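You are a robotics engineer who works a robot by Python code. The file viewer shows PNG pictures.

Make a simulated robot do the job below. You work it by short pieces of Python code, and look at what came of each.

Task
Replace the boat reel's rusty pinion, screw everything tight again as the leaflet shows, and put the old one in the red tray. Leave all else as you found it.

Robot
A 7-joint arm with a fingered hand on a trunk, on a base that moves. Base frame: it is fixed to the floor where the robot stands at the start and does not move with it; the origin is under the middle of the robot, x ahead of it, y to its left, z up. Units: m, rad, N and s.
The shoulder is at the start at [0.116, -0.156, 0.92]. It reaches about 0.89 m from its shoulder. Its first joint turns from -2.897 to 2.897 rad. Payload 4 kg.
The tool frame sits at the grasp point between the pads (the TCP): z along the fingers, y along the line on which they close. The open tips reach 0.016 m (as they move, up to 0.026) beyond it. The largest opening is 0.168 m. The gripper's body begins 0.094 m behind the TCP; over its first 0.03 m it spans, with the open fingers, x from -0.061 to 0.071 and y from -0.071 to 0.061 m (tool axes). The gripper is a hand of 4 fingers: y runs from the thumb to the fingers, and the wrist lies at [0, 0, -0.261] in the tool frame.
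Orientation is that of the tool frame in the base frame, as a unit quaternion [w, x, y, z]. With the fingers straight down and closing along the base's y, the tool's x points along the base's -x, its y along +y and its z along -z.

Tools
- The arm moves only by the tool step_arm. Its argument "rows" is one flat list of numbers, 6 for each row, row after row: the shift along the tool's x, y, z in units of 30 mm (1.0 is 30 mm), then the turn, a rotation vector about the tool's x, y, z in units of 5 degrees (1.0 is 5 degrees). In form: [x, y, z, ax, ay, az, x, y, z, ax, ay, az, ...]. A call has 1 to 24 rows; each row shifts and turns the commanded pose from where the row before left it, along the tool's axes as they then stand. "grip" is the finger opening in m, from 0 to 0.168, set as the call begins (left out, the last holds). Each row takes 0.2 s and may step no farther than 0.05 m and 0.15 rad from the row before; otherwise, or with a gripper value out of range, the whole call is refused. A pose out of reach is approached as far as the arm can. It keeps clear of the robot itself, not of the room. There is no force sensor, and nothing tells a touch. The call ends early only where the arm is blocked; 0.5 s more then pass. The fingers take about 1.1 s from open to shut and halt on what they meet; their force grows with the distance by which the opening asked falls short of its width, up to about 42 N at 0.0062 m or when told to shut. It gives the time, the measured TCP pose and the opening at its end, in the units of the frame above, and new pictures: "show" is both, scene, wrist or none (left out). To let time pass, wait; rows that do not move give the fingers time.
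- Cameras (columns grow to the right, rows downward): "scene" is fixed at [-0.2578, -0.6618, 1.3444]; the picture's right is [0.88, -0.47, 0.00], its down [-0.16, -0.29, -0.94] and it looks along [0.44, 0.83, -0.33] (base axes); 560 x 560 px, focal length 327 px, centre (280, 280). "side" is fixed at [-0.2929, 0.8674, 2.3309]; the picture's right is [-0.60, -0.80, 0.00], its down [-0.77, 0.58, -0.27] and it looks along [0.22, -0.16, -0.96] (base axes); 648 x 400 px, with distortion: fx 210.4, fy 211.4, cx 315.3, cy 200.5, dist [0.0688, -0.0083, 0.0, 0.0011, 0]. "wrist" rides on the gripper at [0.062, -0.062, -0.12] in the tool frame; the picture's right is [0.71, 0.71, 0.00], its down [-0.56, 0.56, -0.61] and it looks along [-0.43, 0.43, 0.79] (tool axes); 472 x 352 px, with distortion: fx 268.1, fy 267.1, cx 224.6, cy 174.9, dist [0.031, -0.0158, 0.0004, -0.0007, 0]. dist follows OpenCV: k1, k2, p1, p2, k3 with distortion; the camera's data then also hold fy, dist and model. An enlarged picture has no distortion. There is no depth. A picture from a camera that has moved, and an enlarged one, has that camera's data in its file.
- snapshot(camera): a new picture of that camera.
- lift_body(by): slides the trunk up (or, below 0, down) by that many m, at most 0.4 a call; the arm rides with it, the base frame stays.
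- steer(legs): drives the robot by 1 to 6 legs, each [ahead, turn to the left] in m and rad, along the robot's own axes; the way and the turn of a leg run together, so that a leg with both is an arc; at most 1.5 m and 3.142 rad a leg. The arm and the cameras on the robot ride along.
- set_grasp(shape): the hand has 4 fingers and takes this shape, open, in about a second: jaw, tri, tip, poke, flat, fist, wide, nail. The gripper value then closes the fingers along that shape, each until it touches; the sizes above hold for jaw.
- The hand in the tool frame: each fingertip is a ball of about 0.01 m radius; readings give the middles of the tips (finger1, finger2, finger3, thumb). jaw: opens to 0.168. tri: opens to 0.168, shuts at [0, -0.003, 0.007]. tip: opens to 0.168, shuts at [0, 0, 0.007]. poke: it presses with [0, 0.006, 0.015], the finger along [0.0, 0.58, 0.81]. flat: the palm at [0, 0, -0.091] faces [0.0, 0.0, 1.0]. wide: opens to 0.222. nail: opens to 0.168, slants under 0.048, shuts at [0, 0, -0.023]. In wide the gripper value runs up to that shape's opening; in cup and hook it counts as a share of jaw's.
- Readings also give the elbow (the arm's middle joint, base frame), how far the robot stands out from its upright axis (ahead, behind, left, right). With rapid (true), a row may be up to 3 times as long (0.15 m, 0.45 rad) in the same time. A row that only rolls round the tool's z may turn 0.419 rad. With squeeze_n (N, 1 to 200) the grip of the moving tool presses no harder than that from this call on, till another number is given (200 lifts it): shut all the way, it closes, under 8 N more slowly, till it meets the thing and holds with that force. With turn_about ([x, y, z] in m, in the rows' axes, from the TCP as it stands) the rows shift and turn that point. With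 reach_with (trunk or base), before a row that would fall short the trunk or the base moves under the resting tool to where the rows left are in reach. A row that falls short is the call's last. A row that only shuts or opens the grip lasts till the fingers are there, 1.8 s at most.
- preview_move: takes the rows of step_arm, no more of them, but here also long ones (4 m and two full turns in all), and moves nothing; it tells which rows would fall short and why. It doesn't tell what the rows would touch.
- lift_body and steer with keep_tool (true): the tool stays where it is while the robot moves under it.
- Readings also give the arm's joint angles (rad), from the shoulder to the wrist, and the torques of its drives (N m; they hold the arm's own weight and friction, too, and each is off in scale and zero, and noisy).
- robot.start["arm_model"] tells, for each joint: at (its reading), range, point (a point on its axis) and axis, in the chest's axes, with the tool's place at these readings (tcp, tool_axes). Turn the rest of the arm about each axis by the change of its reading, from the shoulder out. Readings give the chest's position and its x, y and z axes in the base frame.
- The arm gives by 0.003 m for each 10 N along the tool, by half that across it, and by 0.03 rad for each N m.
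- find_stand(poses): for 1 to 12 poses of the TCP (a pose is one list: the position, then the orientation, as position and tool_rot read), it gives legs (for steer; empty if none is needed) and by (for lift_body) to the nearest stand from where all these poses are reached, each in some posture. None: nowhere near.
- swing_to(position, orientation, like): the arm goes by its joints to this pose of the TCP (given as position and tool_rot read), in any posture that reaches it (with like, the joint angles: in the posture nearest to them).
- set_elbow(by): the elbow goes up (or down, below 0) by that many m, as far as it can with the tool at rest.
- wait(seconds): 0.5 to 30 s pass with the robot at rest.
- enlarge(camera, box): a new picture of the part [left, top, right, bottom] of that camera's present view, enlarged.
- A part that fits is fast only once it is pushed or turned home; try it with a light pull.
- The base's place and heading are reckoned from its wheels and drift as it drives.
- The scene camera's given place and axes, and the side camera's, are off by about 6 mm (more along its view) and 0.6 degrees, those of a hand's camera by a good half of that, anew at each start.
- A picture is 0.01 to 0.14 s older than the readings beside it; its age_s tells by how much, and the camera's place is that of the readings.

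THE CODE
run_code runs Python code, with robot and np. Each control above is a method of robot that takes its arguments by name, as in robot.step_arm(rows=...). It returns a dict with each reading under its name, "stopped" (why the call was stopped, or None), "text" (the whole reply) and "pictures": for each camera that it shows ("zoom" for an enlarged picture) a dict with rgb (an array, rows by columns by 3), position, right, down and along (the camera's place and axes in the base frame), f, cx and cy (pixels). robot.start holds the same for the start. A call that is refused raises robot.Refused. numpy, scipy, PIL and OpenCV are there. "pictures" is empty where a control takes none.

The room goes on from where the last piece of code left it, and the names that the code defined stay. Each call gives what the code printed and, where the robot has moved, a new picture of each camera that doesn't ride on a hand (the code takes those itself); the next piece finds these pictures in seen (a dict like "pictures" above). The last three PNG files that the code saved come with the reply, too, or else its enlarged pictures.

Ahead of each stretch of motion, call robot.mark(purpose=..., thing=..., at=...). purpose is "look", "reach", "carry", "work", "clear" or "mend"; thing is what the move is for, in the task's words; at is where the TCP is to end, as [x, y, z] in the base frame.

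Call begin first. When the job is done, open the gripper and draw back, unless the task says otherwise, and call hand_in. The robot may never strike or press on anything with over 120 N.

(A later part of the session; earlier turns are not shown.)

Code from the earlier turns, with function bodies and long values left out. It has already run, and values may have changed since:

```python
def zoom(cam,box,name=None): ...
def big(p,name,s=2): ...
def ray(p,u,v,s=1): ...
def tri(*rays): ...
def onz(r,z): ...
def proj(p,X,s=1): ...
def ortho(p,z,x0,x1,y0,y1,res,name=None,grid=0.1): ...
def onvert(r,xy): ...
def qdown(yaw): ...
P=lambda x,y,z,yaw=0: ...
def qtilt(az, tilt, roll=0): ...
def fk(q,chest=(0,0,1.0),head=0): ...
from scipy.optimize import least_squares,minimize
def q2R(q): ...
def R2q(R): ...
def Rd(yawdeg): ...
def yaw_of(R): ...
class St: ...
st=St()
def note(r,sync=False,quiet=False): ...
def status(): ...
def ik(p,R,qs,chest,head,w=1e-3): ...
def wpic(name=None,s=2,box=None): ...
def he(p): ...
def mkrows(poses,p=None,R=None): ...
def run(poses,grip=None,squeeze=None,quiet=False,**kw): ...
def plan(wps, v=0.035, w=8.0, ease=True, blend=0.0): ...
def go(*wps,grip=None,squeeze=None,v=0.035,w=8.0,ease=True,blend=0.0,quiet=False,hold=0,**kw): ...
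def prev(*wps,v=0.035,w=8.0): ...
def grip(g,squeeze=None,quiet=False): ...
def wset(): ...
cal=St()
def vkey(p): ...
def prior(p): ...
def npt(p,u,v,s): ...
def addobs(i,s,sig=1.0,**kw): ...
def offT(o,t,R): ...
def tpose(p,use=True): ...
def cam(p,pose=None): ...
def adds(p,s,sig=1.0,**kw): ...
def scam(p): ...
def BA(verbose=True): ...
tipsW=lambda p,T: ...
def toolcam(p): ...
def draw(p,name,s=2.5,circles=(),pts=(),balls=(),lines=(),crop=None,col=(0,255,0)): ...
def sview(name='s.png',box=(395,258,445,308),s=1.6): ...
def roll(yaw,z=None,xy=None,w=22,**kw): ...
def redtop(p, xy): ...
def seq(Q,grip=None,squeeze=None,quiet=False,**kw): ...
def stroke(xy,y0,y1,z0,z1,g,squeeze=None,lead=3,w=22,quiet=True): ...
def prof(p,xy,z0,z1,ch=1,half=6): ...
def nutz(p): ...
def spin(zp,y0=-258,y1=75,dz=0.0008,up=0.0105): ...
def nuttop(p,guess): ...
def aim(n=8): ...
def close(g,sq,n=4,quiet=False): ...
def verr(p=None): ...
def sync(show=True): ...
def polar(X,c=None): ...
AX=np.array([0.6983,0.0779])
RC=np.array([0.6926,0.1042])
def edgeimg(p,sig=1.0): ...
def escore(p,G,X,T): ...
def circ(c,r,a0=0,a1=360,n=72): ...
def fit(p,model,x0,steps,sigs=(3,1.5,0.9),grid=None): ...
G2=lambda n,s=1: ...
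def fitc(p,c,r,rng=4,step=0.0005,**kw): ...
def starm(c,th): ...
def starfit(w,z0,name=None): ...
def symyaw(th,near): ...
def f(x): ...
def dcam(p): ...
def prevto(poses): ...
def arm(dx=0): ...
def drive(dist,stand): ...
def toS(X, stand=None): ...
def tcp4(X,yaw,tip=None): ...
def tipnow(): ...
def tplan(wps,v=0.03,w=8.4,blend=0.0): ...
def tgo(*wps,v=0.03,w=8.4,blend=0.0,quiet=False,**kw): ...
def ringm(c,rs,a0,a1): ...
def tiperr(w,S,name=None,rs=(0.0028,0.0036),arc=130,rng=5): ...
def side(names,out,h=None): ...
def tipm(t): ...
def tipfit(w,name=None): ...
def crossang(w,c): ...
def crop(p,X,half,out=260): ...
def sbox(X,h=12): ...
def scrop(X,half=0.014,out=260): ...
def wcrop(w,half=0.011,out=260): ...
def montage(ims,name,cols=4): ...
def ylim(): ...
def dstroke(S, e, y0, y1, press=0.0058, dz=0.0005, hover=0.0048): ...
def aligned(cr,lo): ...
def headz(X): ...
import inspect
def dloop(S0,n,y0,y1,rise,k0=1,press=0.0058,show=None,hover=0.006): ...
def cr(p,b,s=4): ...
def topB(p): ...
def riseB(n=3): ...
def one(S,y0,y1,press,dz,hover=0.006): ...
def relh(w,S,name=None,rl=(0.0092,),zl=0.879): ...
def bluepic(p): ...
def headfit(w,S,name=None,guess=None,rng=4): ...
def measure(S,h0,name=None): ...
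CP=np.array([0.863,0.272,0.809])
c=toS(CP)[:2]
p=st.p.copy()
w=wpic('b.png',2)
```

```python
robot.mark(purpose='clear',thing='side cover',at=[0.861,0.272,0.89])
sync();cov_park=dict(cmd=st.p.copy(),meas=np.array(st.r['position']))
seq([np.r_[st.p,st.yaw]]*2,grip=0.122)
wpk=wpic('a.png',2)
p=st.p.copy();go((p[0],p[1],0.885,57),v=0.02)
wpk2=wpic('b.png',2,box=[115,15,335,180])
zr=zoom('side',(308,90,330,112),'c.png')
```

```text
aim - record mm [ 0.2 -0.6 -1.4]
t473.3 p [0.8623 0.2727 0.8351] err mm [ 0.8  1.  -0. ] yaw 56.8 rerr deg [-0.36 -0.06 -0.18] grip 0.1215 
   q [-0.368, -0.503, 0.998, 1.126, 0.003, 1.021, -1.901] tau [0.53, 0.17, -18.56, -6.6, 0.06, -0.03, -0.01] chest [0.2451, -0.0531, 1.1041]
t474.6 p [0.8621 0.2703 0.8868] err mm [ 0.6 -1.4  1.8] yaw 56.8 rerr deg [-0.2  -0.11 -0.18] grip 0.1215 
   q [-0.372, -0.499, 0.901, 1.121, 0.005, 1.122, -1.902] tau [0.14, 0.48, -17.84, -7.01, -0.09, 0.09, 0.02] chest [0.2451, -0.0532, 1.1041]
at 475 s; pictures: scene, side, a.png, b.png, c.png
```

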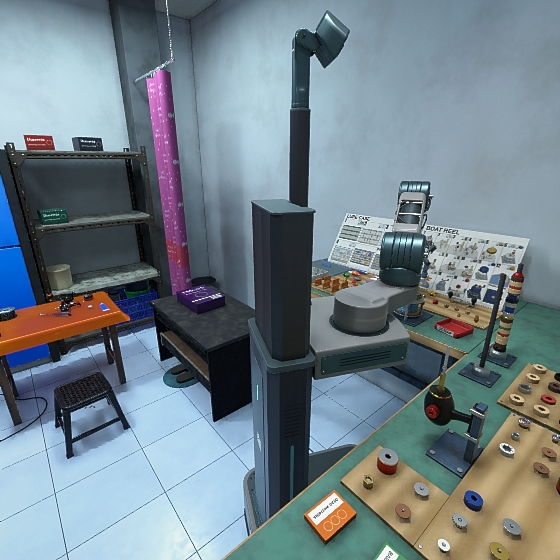

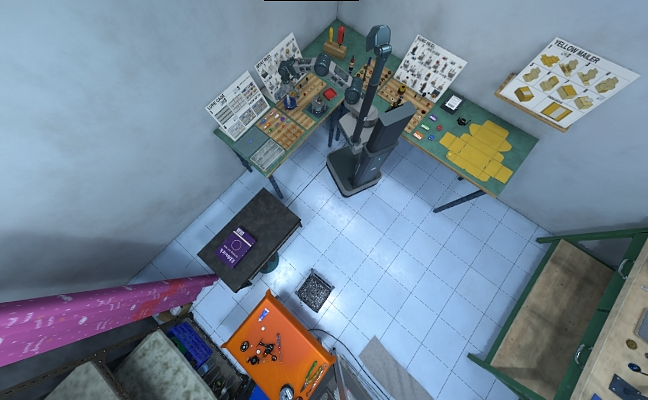

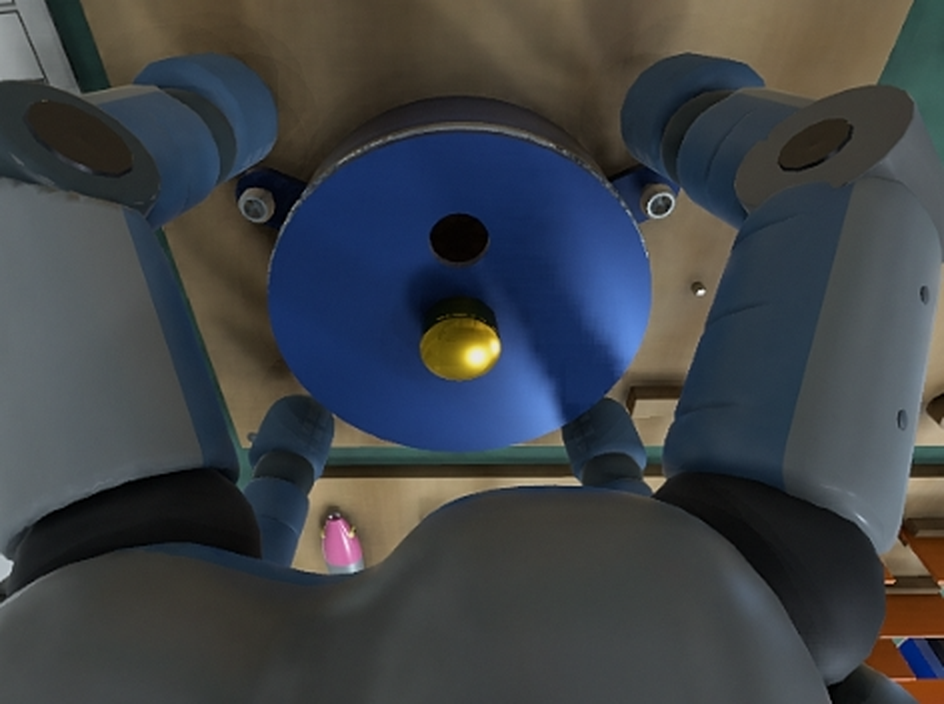

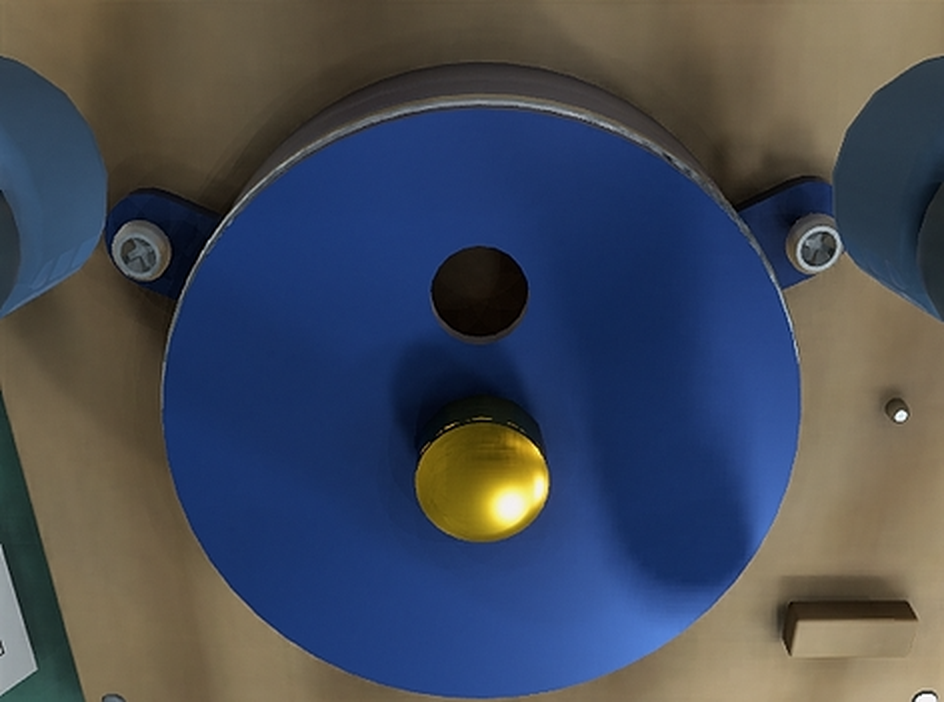

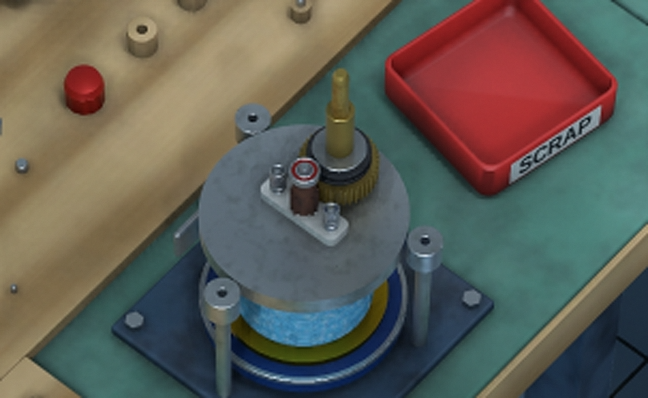

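```python
robot.mark(purpose='reach',thing='bearing on top of the pinion',at=[0.692,0.104,0.915])
c=toS(RC)[:2]
go((0.84,0.25,0.94,40),(0.76,0.17,0.985,-5),(0.725,0.135,0.985,-22),grip=0.07,v=0.03)
wA=wpic();p=cam(wA);u=proj(p,[RC[0],RC[1],0.9]);print(u)
def wbox(X,h=40):
    u=proj(cam(wpic()),X);x=int(np.clip(u[0],h,472-h));y=int(np.clip(u[1],h*0.75,352-h*0.75));return [x-h,int(y-h*0.75),x+h,int(y+h*0.75)]
wA=wpic('a.png',2,box=wbox([RC[0],RC[1]-0.008,0.905],55))
go((c[0],c[1],0.972,-33),v=0.02)
wB=wpic('b.png',2,box=wbox([RC[0],RC[1]-0.008,0.905],55))
print(wA['id'],wB['id'])
```

```text
t477.2 p [0.7268 0.135  0.9845] err mm [ 1.8  0.  -0.5] yaw -22.3 rerr deg [-0.16 -0.2  -0.26] grip 0.0691 
   q [-0.229, -0.635, 0.089, 2.023, 0.007, 1.028, -0.531] tau [0.46, 0.27, -9.76, -6.53, 0.11, 0.16, 0.01] chest [0.2451, -0.0529, 1.1041]
[203.112  37.444]
t478.5 p [0.6917 0.1026 0.9728] err mm [ 0.4 -1.4  0.8] yaw -33.2 rerr deg [-0.22  0.07 -0.24] grip 0.0692 
   q [-0.164, -0.714, -0.033, 2.21, 0.009, 0.967, -0.325] tau [0.55, 0.19, -7.7, -6.53, 0.04, 0.12, 0.02] chest [0.245, -0.0532, 1.1038]
164 166
at 478 s; pictures: scene, side, a.png, b.png
```

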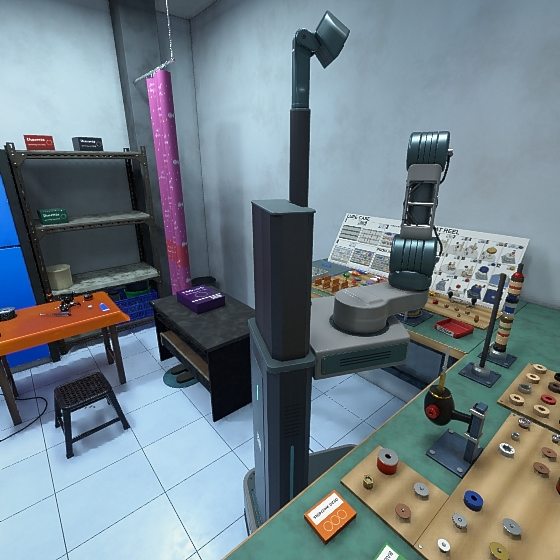

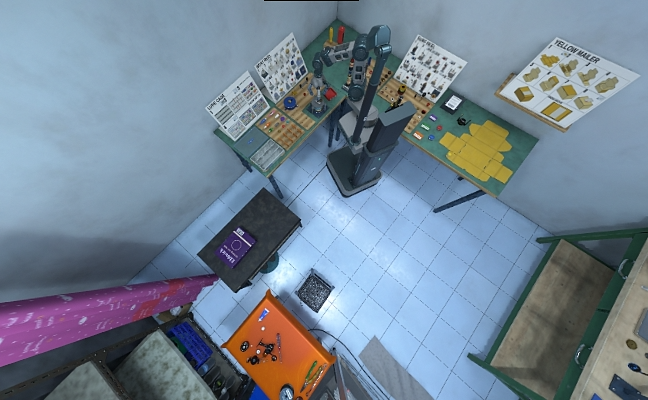

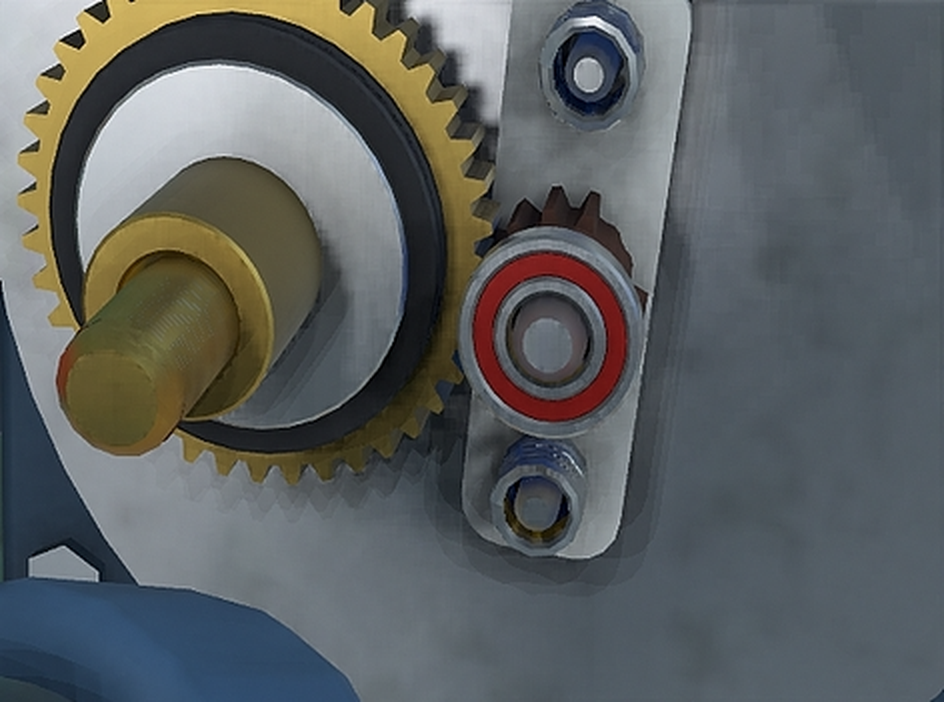

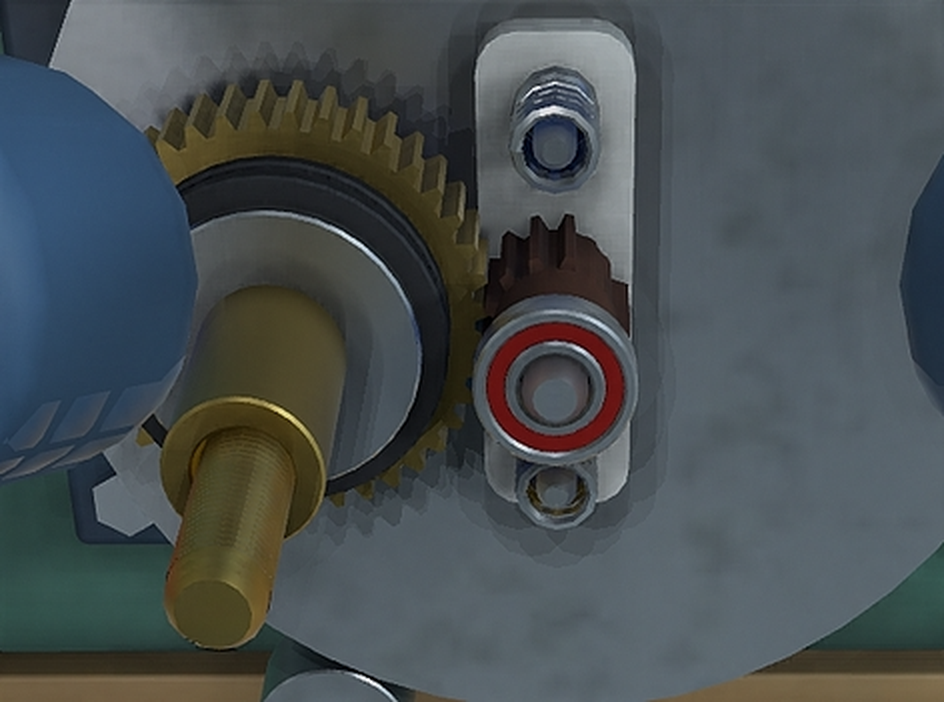

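```python
addobs(164,2,shaft=(110,391),spool=(547,346),brg=(550.5,337),spr1=(588,73),post1=(588,75),spr2=(537,510),post2=(536,507),slv=(180,318))
addobs(166,2,shaft=(214,612),spool=(556,398),brg=(555,386.5),spr1=(554,148),post1=(554,149),spr2=(556,492),post2=(556,490),slv=(244,470))
BA(['shaft','spool','brg','spr1','spr2','post1','post2','slv'])
for w,n in ((wA,'a.png'),(wB,'b.png')):
    B=cal.L['brg']
    draw(cam(w),n,2,circles=[(B,0.007),(B,0.003),(B-[0,0,0.004],0.007),(cal.L['spr1'],0.004),(cal.L['spr2'],0.004),(cal.L['spool'],0.002),(cal.L['slv'],0.007),(np.r_[B[:2],0.884],0.0075),(np.r_[AX[:2],0.890],0.021)])
```

```text
rms 0.45 he t [ 0.0607 -0.0608 -0.1276] sd [0.36 0.36 0.96] rot deg [-0.11  0.19 -0.08] scene [ 0.0104  0.0061  0.0039 -0.008  -0.003   0.0026] off {1: array([0., 0., 0.]), 2: array([-0.0038, -0.0003,  0.003 ]), 3: array([ 0.0006, -0.0004, -0.0026]), 4: array([0., 0., 0.]), 5: array([ 0.001 ,  0.0004, -0.0031])}
  shaft [0.6981 0.078  0.9482] [0.26 0.24 0.9 ]
  spool [0.6933 0.1035 0.9085] [0.47 0.29 1.48]
  brg [0.693  0.1035 0.9066] [0.47 0.29 1.5 ]
  spr1 [0.6764 0.0998 0.8932] [0.42 0.31 1.64]
  post1 [0.6766 0.0999 0.8929] [0.43 0.31 1.64]
  spr2 [0.7098 0.1071 0.8934] [0.6  0.31 1.69]
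  post2 [0.7095 0.107  0.8935] [0.6  0.31 1.69]
  slv [0.6991 0.0776 0.9223] [0.45 0.29 1.34]
at 478 s; pictures: a.png, b.png
```

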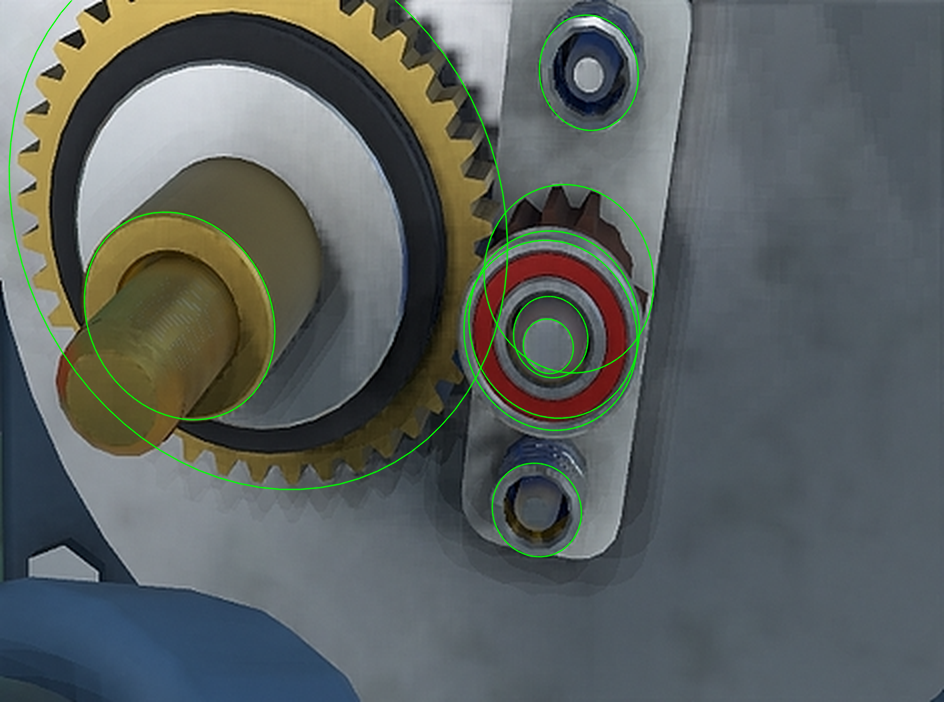

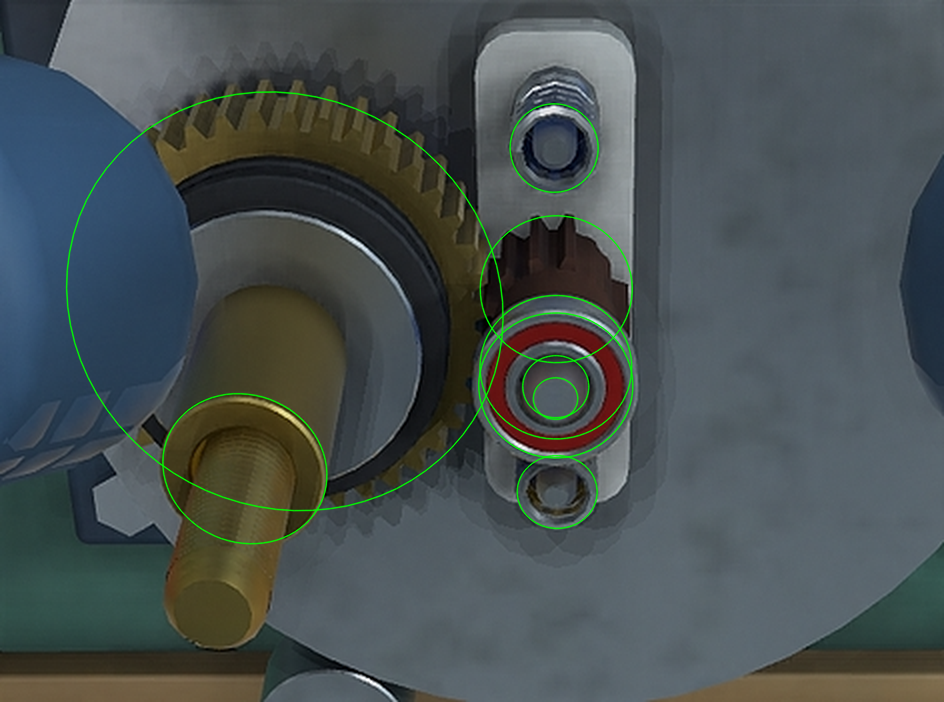

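```python
def fit2(views,r0,z0,arcs,cxy):
    Gs=[[edgeimg(cam(w),sg) for w in views] for sg in (2,1)];ps=[cam(w) for w in views];x=np.array([cxy[0],cxy[1],z0,r0]);stp=np.array([3e-4,3e-4,1e-3,3e-4])
    for G in Gs:
        f=lambda y:-sum(escore(p,g,*ringm(y[:3],(y[3],),*a)) for p,g,a in zip(ps,G,arcs))
        r=minimize(lambda y:f(x+y*stp),np.zeros(4),method='Nelder-Mead',options=dict(initial_simplex=np.r_[np.zeros((1,4)),np.eye(4)*0.6],xatol=0.01,fatol=1e-5));x=x+r.x*stp
    return x,-r.fun
def circ3(w,pts,z):
    p=cam(w);P=np.array([onz(ray(p,u,v,2),z)[:2] for u,v in pts]);A=np.c_[2*P,np.ones(len(P))];s=np.linalg.lstsq(A,(P**2).sum(1),rcond=None)[0];return s[:2],np.sqrt(s[2]+s[:2]@s[:2])
def two(ptsA,ptsB,wa=None,wb=None):
    wa=wa or wA;wb=wb or wB
    zs=np.arange(0.875,0.93,0.0001);d=[np.linalg.norm(circ3(wa,ptsA,z)[0]-circ3(wb,ptsB,z)[0]) for z in zs];z=zs[np.argmin(d)]
    print('z %.4f'%z,'miss %.2f'%(min(d)*1e3),circ3(wa,ptsA,z),circ3(wb,ptsB,z))
two([(222,63),(78,220),(405,270),(270,427),(330,115),(370,385)],[(262,212),(421,355),(350,240),(335,472),(200,226),(395,425)])
two([(222,13),(51,210),(443,270),(285,452),(360,75),(400,400)],[(268,182),(447,350),(375,225),(340,490),(190,200),(415,440)])
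two([(160,215),(85,295),(274,335),(195,418)],[(240,397),(161,460),(326,478),(288,537)])
print('gear tips');two([(18,155),(19,200),(290,484),(218,478),(492,172),(445,80),(48,50)],[(300,112),(205,128),(420,172),(462,220),(365,502),(407,475)])
```

```text
z 0.8968 miss 0.03 (array([0.6993, 0.0779]), np.float64(0.013469119815867585)) (array([0.6993, 0.0778]), np.float64(0.013360168097781483))
z 0.8989 miss 0.35 (array([0.6979, 0.0784]), np.float64(0.0160124081685311)) (array([0.698 , 0.0781]), np.float64(0.015478400549161967))
z 0.9231 miss 0.18 (array([0.6989, 0.0778]), np.float64(0.006873831683236501)) (array([0.699 , 0.0776]), np.float64(0.006975774782256727))
gear tips
z 0.8923 miss 0.01 (array([0.6982, 0.0783]), np.float64(0.020182172029985727)) (array([0.6982, 0.0783]), np.float64(0.019676409367500026))
at 478 s; pictures: none, as the robot has not moved
```

```python
SP=np.array([0.6931,0.1035,0.9066])
r=note(robot.set_grasp(shape='tip'),quiet=True)
c=toS(SP)[:2]
go((c[0],c[1],0.945,-70),(c[0],c[1],0.928,-78),grip=0.028,v=0.012)
PB=[170,90,280,172]
w=wpic(box=PB);t,R=tpose(w)
x,s=fit(cam(w),lambda y:ringm([y[0],y[1],SP[2]],(0.0043,0.0061),0,360),SP[:2],[4e-4,4e-4],grid=G2(5));print(x,s,t,np.round((x-t[:2])*1e3,1))
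draw(cam(w),'a.png',2,circles=[(np.r_[x,SP[2]],0.0043),(np.r_[x,SP[2]],0.0061),(np.r_[x,SP[2]-0.004],0.0073)],pts=[np.r_[t[:2],SP[2]]])
wpic('b.png',2);print(st.r['fingertips'])
```

```text
t481.5 p [0.692  0.1041 0.9289] err mm [0.1 1.  0.9] yaw -78.2 rerr deg [-0.32 -0.03 -0.23] grip 0.0322 
   q [-0.269, -0.557, 0.037, 2.314, 0.003, 0.796, 0.414] tau [0.67, 0.01, -8.24, -5.92, 0.1, 0.07, -0.04] chest [0.2451, -0.053, 1.1038]
[0.6929 0.1045] 1.1814923464313487 [0.6926 0.1049 0.9287] [ 0.3 -0.4]
[[0.1241, 0.0002, -0.0131], [-0.0006, 0.0269, 0.0064], [-0.1242, 0.0004, -0.0138], [-0.0001, -0.027, 0.0071]]
at 482 s; pictures: scene, side, a.png, b.png
```

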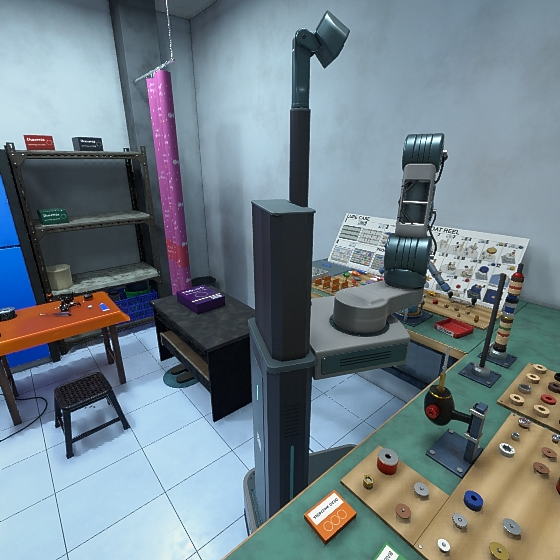

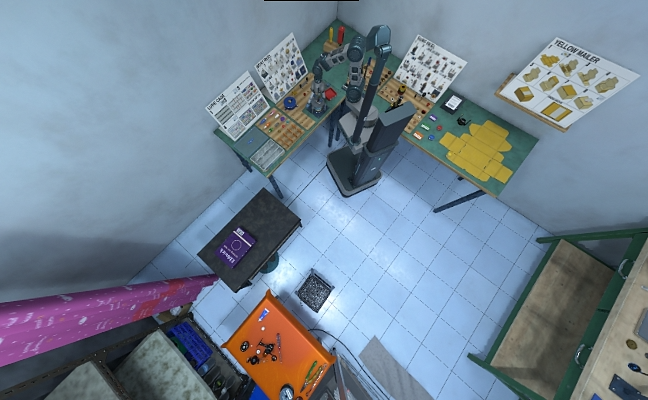

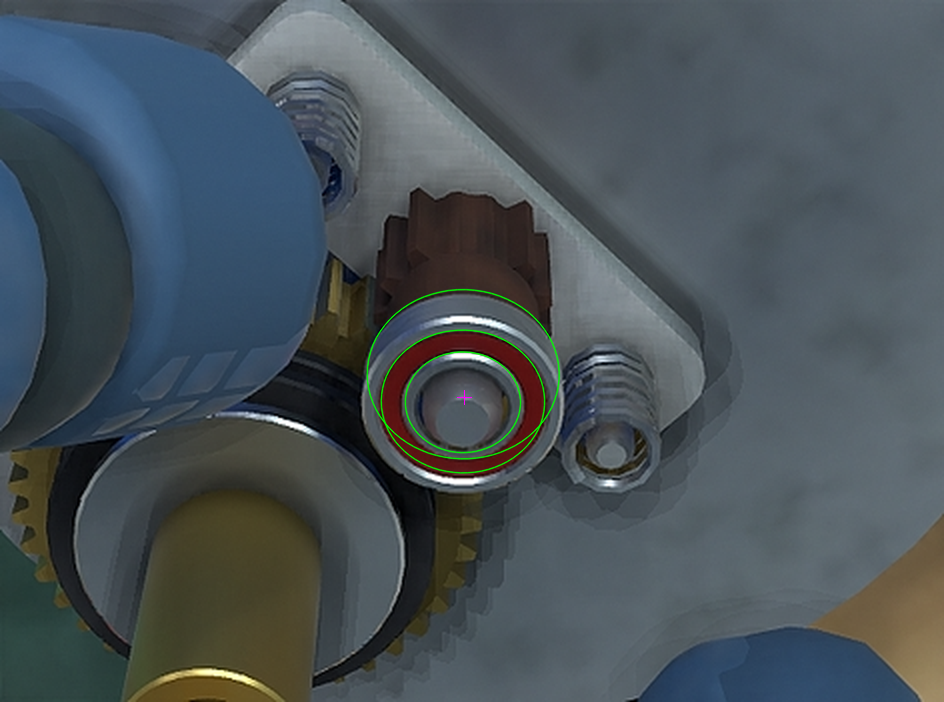

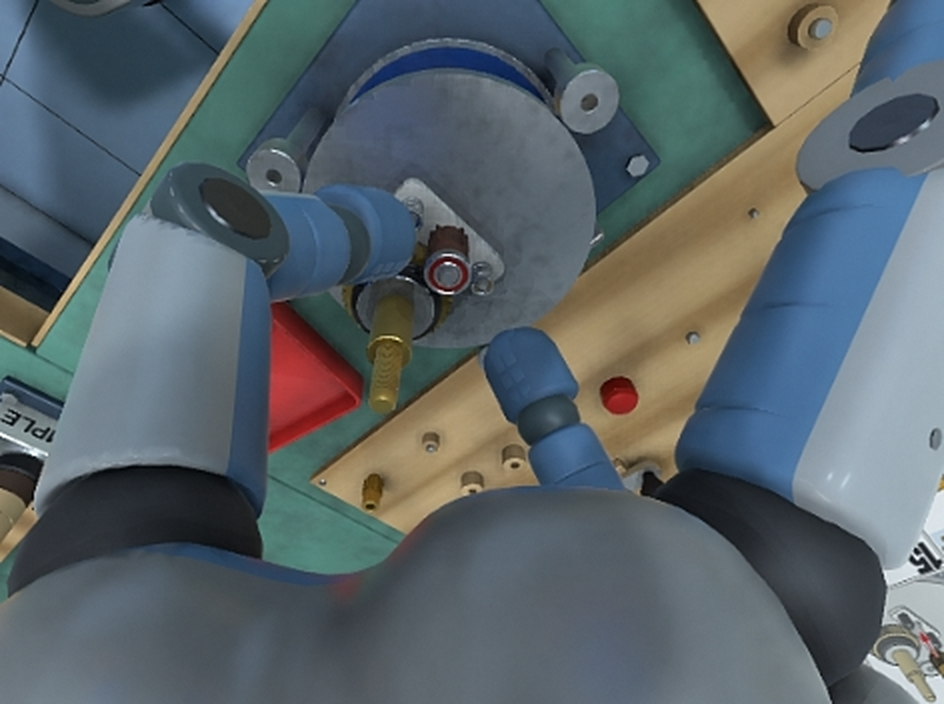

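```python
wP0=w
addobs(w['id'],2,brg=(463,405),spool=(462,425),post2=(611,453),spr2=(610,455))
addobs(w['id']+1,2,shaft=(383,403),pegB=(432,444),sig=1.3)
BA(['shaft','spool','brg','spr2','post2','pegB'])
t,R=tpose(w);print(t,cal.L['brg']-t)
p=cam(w)
B=cal.L['brg']
print('bearing bottom edge z',onvert(ray(p,463,293,2),B[:2]+0.0073*np.array([np.cos(np.radians(147)),np.sin(np.radians(147))])))
for r_,v_ in ((0.0062,252),(0.0072,188)): print(r_,v_,onvert(ray(p,463,v_,2),B[:2]+r_*np.array([np.cos(np.radians(147)),np.sin(np.radians(147))])))
```

```text
rms 0.51 he t [ 0.0607 -0.0609 -0.1277] sd [0.35 0.36 0.95] rot deg [-0.13  0.17 -0.06] scene [ 0.0092  0.0059  0.0046 -0.0082 -0.0026  0.003 ] off {1: array([0., 0., 0.]), 2: array([-0.0038, -0.0005,  0.0031]), 3: array([ 0.0007, -0.0003, -0.0026]), 4: array([0., 0., 0.]), 5: array([ 0.0009,  0.0002, -0.0034])}
  outlier (168, 'pegB') [-0.4  3.4]
  pegB [ 0.8389 -0.0067  0.8205] [0.5  0.48 1.15]
  shaft [0.6981 0.078  0.9481] [0.26 0.25 0.9 ]
  spool [0.693  0.1035 0.9094] [0.4  0.29 1.23]
  brg [0.693  0.1035 0.9066] [0.4  0.29 1.24]
  spr2 [0.7095 0.107  0.8942] [0.48 0.29 1.31]
  post2 [0.7095 0.107  0.8938] [0.48 0.29 1.32]
[0.6923 0.1041 0.9289] [ 0.0007 -0.0007 -0.0224]
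bearing bottom edge z [0.6869 0.1075 0.9027]
0.0062 252 [0.6878 0.1068 0.8938]
0.0072 188 [0.6869 0.1073 0.8845]
at 482 s; pictures: none, as the robot has not moved
```

```python
m=np.array(st.r['position']);p=st.p.copy()
tg=np.r_[m[:2]+[0.0006,-0.0007],0.9118]
go((tg[0],tg[1],0.916,-78),(tg[0],tg[1],tg[2],-78),v=0.004)
def brgfit(w,g,name=None):
    p=cam(w);t,R=tpose(w)
    q=dict(p);im=p['rgb'].astype(float);r_=np.clip((im[...,0]-im[...,1])/(im[...,0]+10)-0.3,0,0.4)/0.4*255;q['rgb']=np.repeat(r_[...,None],3,2).astype(np.uint8)
    x,s=fit(q,lambda y:ringm(y[:3],(0.0043,0.0061),0,360),g,[4e-4,4e-4,1e-3],grid=[(a,b,0) for a,b in G2(6)])
    if name: draw(p,name,2,circles=[(x,0.0043),(x,0.0061)],pts=[np.r_[t[:2],x[2]]])
    return x,s,t
PB=[170,105,280,187]
print(brgfit(wP0,SP))
w=wpic(box=PB);x,s,t=brgfit(w,SP,'a.png');print(x,s,t,np.round((x-t)*1e3,1))
```

```text
t483.2 p [0.6926 0.1037 0.9122] err mm [0.  0.3 0.4] yaw -78.2 rerr deg [-0.32 -0.03 -0.23] grip 0.0263 
   q [-0.269, -0.555, 0.08, 2.334, 0.003, 0.731, 0.41] tau [0.64, 0.13, -8.79, -5.35, -0.02, 0.0, 0.02] chest [0.2451, -0.0531, 1.1038]
(array([0.6899, 0.1055, 0.913 ]), np.float64(2.6989661263956655), array([0.6923, 0.1041, 0.9289]))
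[0.691  0.1046 0.9123] 2.660557491354932 [0.6935 0.1029 0.9125] [-2.4  1.7 -0.2]
at 483 s; pictures: scene, side, a.png
```

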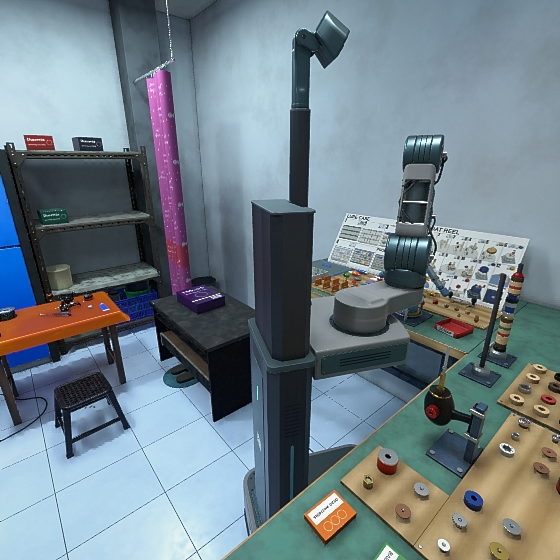

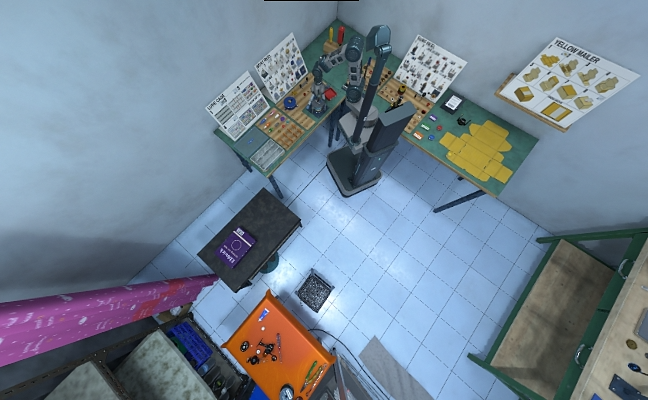

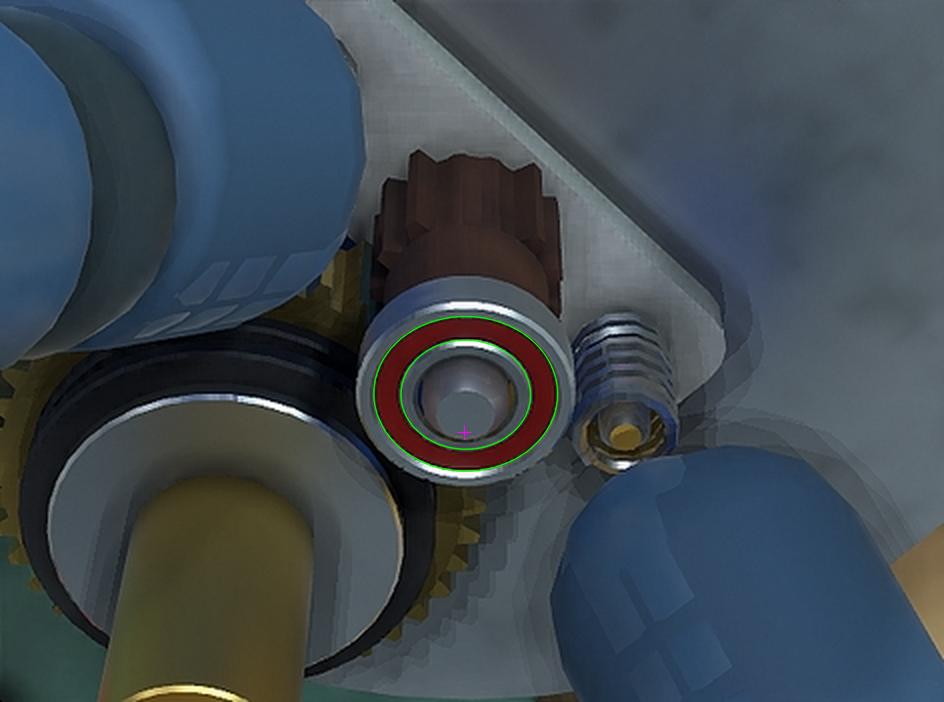

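```python
exec(inspect.getsource(brgfit).replace('(0.0043,0.0061)','(0.00449,0.00637)').replace('(x,0.0043),(x,0.0061)','(x,0.00449),(x,0.00637)'))
x,s,t=brgfit(w,SP);print(np.round((x-t)*1e3,1))
close(0.004,6,3)
wg=wpic(box=PB);x,s,t=brgfit(wg,SP,'a.png');print('gripped',x,s,np.round((x-t)*1e3,1))
```

```text
[ 0.7 -0.3 -5.9]
t485.0 p [0.6924 0.1036 0.9122] err mm [-0.2  0.2  0.4] yaw -78.2 rerr deg [-0.25  0.06 -0.23] grip 0.0117 
   q [-0.267, -0.555, 0.079, 2.335, 0.003, 0.731, 0.41] tau [0.76, 0.35, -8.85, -5.71, 0.03, -0.08, 0.0] chest [0.2451, -0.0532, 1.1038]
   tips [[0.1075, 0.0003, 0.0009], [0.0001, 0.0155, 0.0061], [-0.1059, -0.0001, -0.0001], [0.0003, -0.0148, 0.0063]]
gripped [0.694  0.1029 0.9076] 2.100080844732038 [ 0.8  0.1 -4.9]
at 485 s; pictures: scene, side, a.png
```

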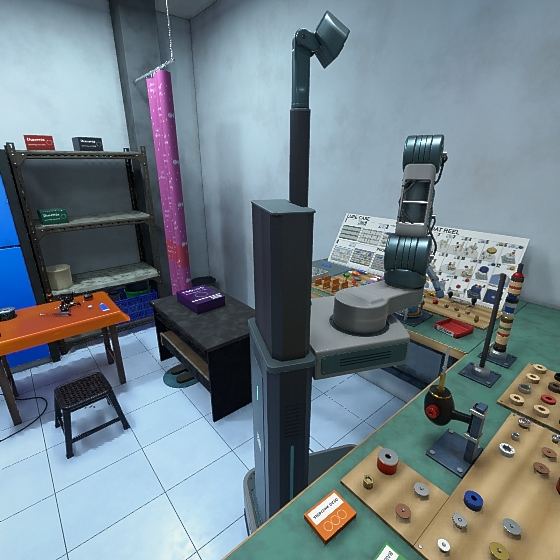

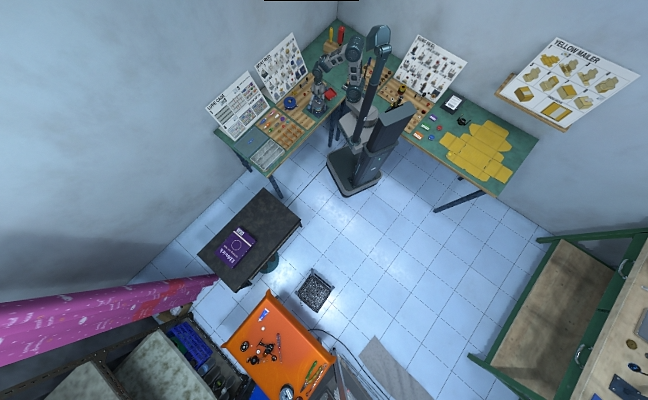

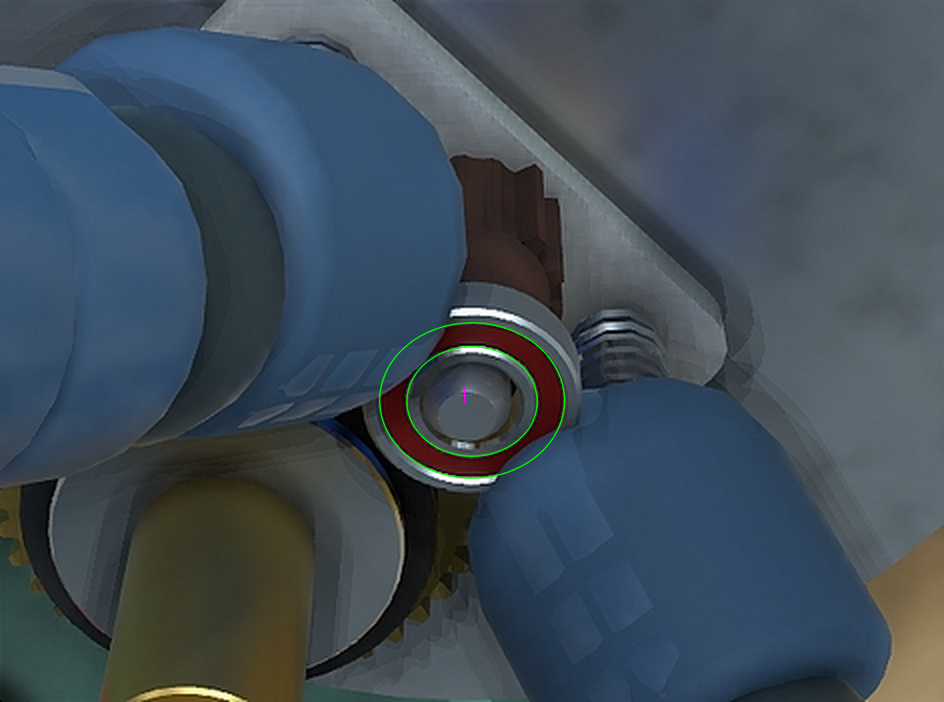

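```python
robot.mark(purpose='carry',thing='bearing (to its peg)',at=[0.839,-0.007,0.826])
p=st.p.copy()
go((p[0],p[1],p[2]+0.010,-78),v=0.004)
w=wpic(box=PB);x,s,t=brgfit(w,SP+[0,0,0.011],'a.png');print('lifted',x,s,np.round((x-t)*1e3,1))
assert s>1.5 and x[2]>0.914
PG=cal.L['pegB'];c=toS(PG)[:2]
go((p[0],p[1],0.962,-78),(p[0]+0.03,p[1]-0.008,0.972,-78),(c[0]-0.02,c[1]+0.02,0.92,-78),(c[0],c[1],0.875,-78),(c[0],c[1],0.852,-78),v=0.025)
PB2=[170,85,280,167]
w=wpic(box=PB2);t,R=tpose(w)
draw(cam(w),'b.png',2,circles=[(PG,0.002)],pts=[PG,np.r_[t[:2],PG[2]]]);wpic('c.png',2)
```

```text
t486.1 p [0.6922 0.1024 0.9218] err mm [-0.4 -1.  -0. ] yaw -78.2 rerr deg [-0.25  0.06 -0.23] grip 0.0111 
   q [-0.267, -0.557, 0.049, 2.325, 0.003, 0.771, 0.41] tau [0.37, 0.08, -8.72, -5.76, 0.0, 0.11, 0.06] chest [0.2451, -0.0531, 1.1038]
lifted [0.6936 0.1026 0.9178] 2.09398640093676 [ 0.7 -0.2 -4.9]
t489.2 p [ 0.8369 -0.0065  0.8551] err mm [-1.3 -0.1  3.1] yaw -78.2 rerr deg [-0.25  0.06 -0.23] grip 0.0111 
   q [-0.061, -0.365, 0.545, 1.895, 0.005, 0.705, 0.012] tau [0.65, -0.42, -13.78, -5.06, 0.08, -0.07, 0.06] chest [0.2449, -0.0532, 1.1038]
at 489 s; pictures: scene, side, a.png, b.png, c.png
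```

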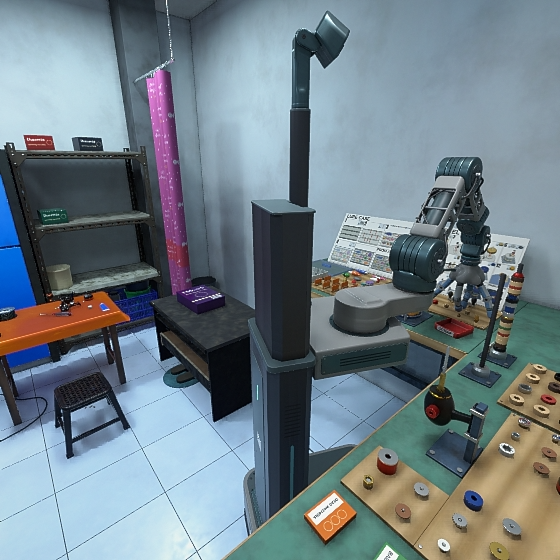

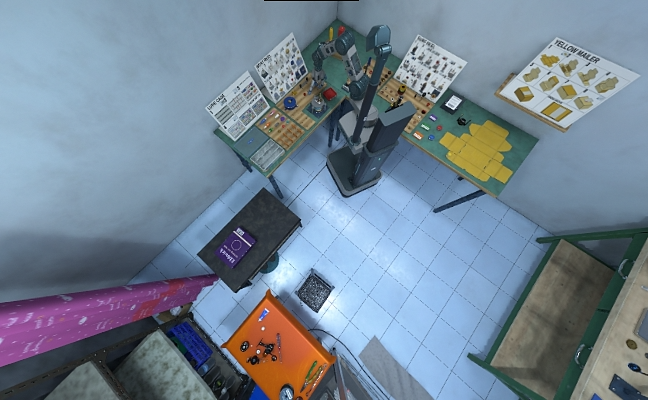

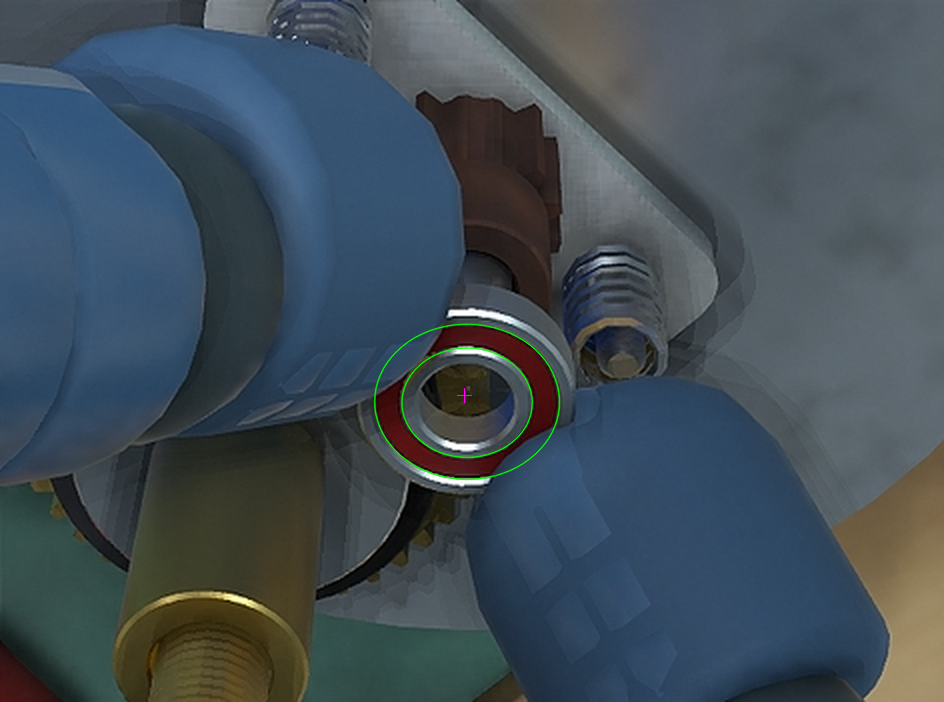

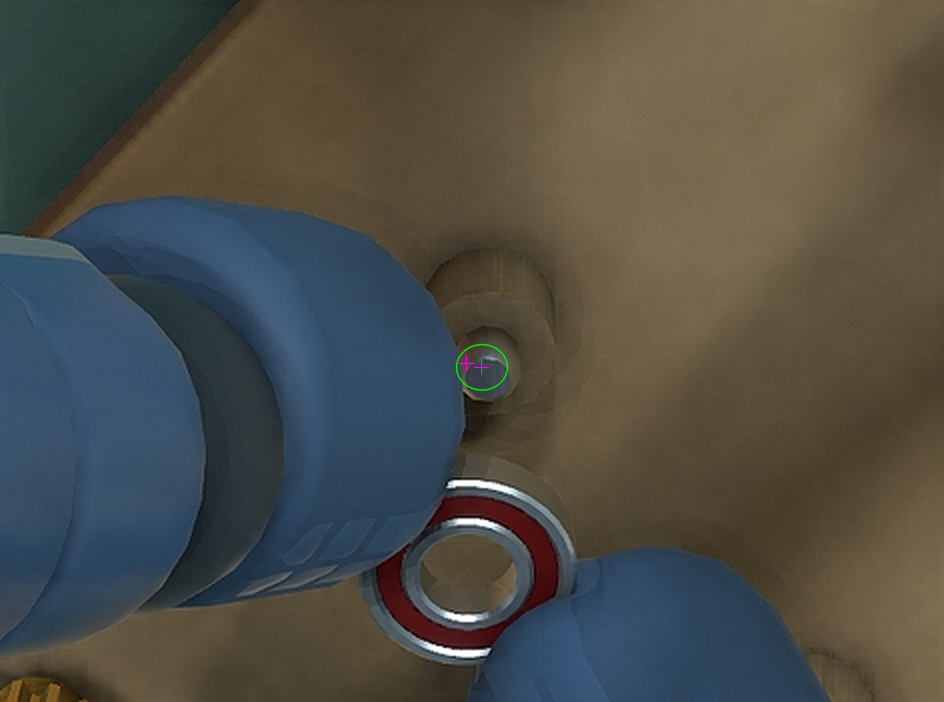

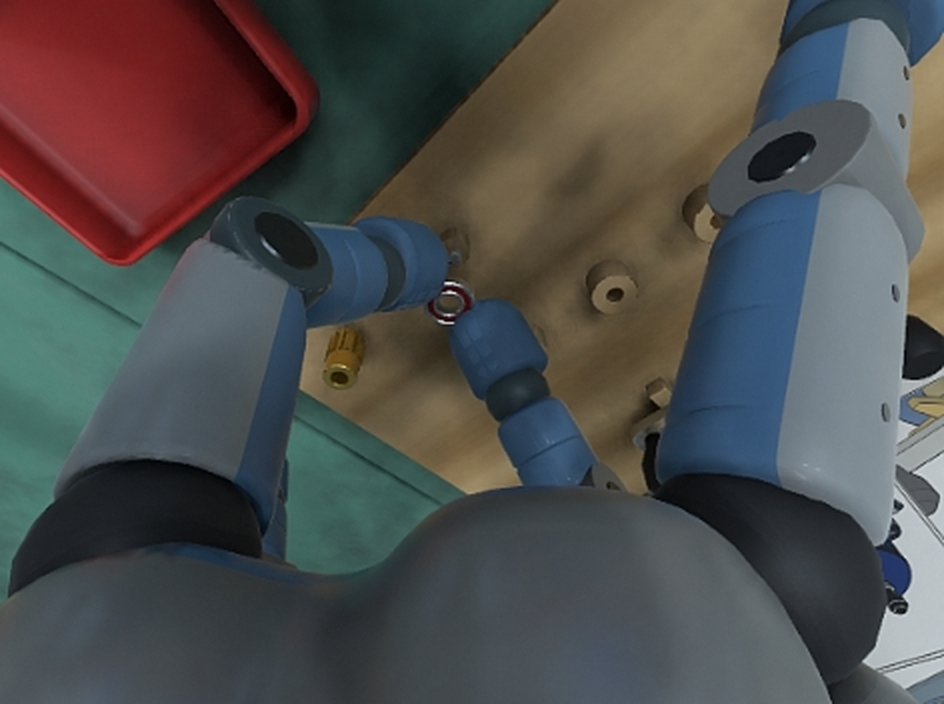

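```python
wq=st.W[w['id']]
addobs(wq['id'],2,pegB=(487,378));addobs(wq['id']+1,2,pinN=(339,377),h2=(614,295),sig=1.3)
cal.obs=[o for o in cal.obs if not(o[0]==168 and o[1]=='pegB')]
BA(['pegB','pinN','h2']);PG=cal.L['pegB']
p=cam(wq);t,R=tpose(wq);pg=onz(ray(p,487,378,2),PG[2]);print('base top',onvert(ray(p,490,352,2),pg[:2]))
x,s,t=brgfit(wq,t+[0.0007,-0.0002,-0.0049]);off=x-t;print(off,s,pg-x)
m=np.array(st.r['position']);tg=m+(pg-x);print(tg)
go((tg[0],tg[1],0.840,-78),(tg[0],tg[1],0.8335,-78),v=0.005)
w=wpic(box=PB);x,s,t=brgfit(w,tpose(w)[0]+off)
draw(cam(w),'a.png',2,circles=[(PG,0.0017),(np.r_[x[:2],PG[2]],0.0017),(np.r_[PG[:2],0.817],0.0052)]);print(x-PG)
```

```text
rms 0.47 he t [ 0.0607 -0.061  -0.1277] sd [0.33 0.34 0.95] rot deg [-0.14  0.2  -0.09] scene [ 0.0095  0.0052  0.0032 -0.0074 -0.0031  0.0018] off {1: array([0., 0., 0.]), 2: array([-0.0038, -0.0004,  0.0033]), 3: array([ 0.0007, -0.0004, -0.0027]), 4: array([0., 0., 0.]), 5: array([ 0.0007,  0.0003, -0.0038])}
  pinN [ 0.851  -0.064   0.8341] [0.63 0.56 1.13]
  pegB [ 0.8391 -0.0066  0.8209] [0.46 0.44 1.14]
  h2 [0.8818 0.0326 0.821 ] [0.67 0.5  1.29]
base top [ 0.8393 -0.0064  0.8166]
[ 0.0005 -0.0001 -0.0044] 2.0756712006872 [ 0.0013  0.0009 -0.0289]
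[ 0.8382 -0.0056  0.8262]
t490.6 p [ 0.8371 -0.0053  0.8362] err mm [-1.1  0.3  2.7] yaw -78.2 rerr deg [-0.25  0.06 -0.23] grip 0.0111 
   q [-0.065, -0.363, 0.593, 1.895, 0.005, 0.654, 0.014] tau [0.49, 0.08, -14.59, -5.01, 0.03, 0.06, 0.02] chest [0.2452, -0.0531, 1.1038]
[-0.0016  0.0004  0.0104]
at 491 s; pictures: scene, side, a.png
```

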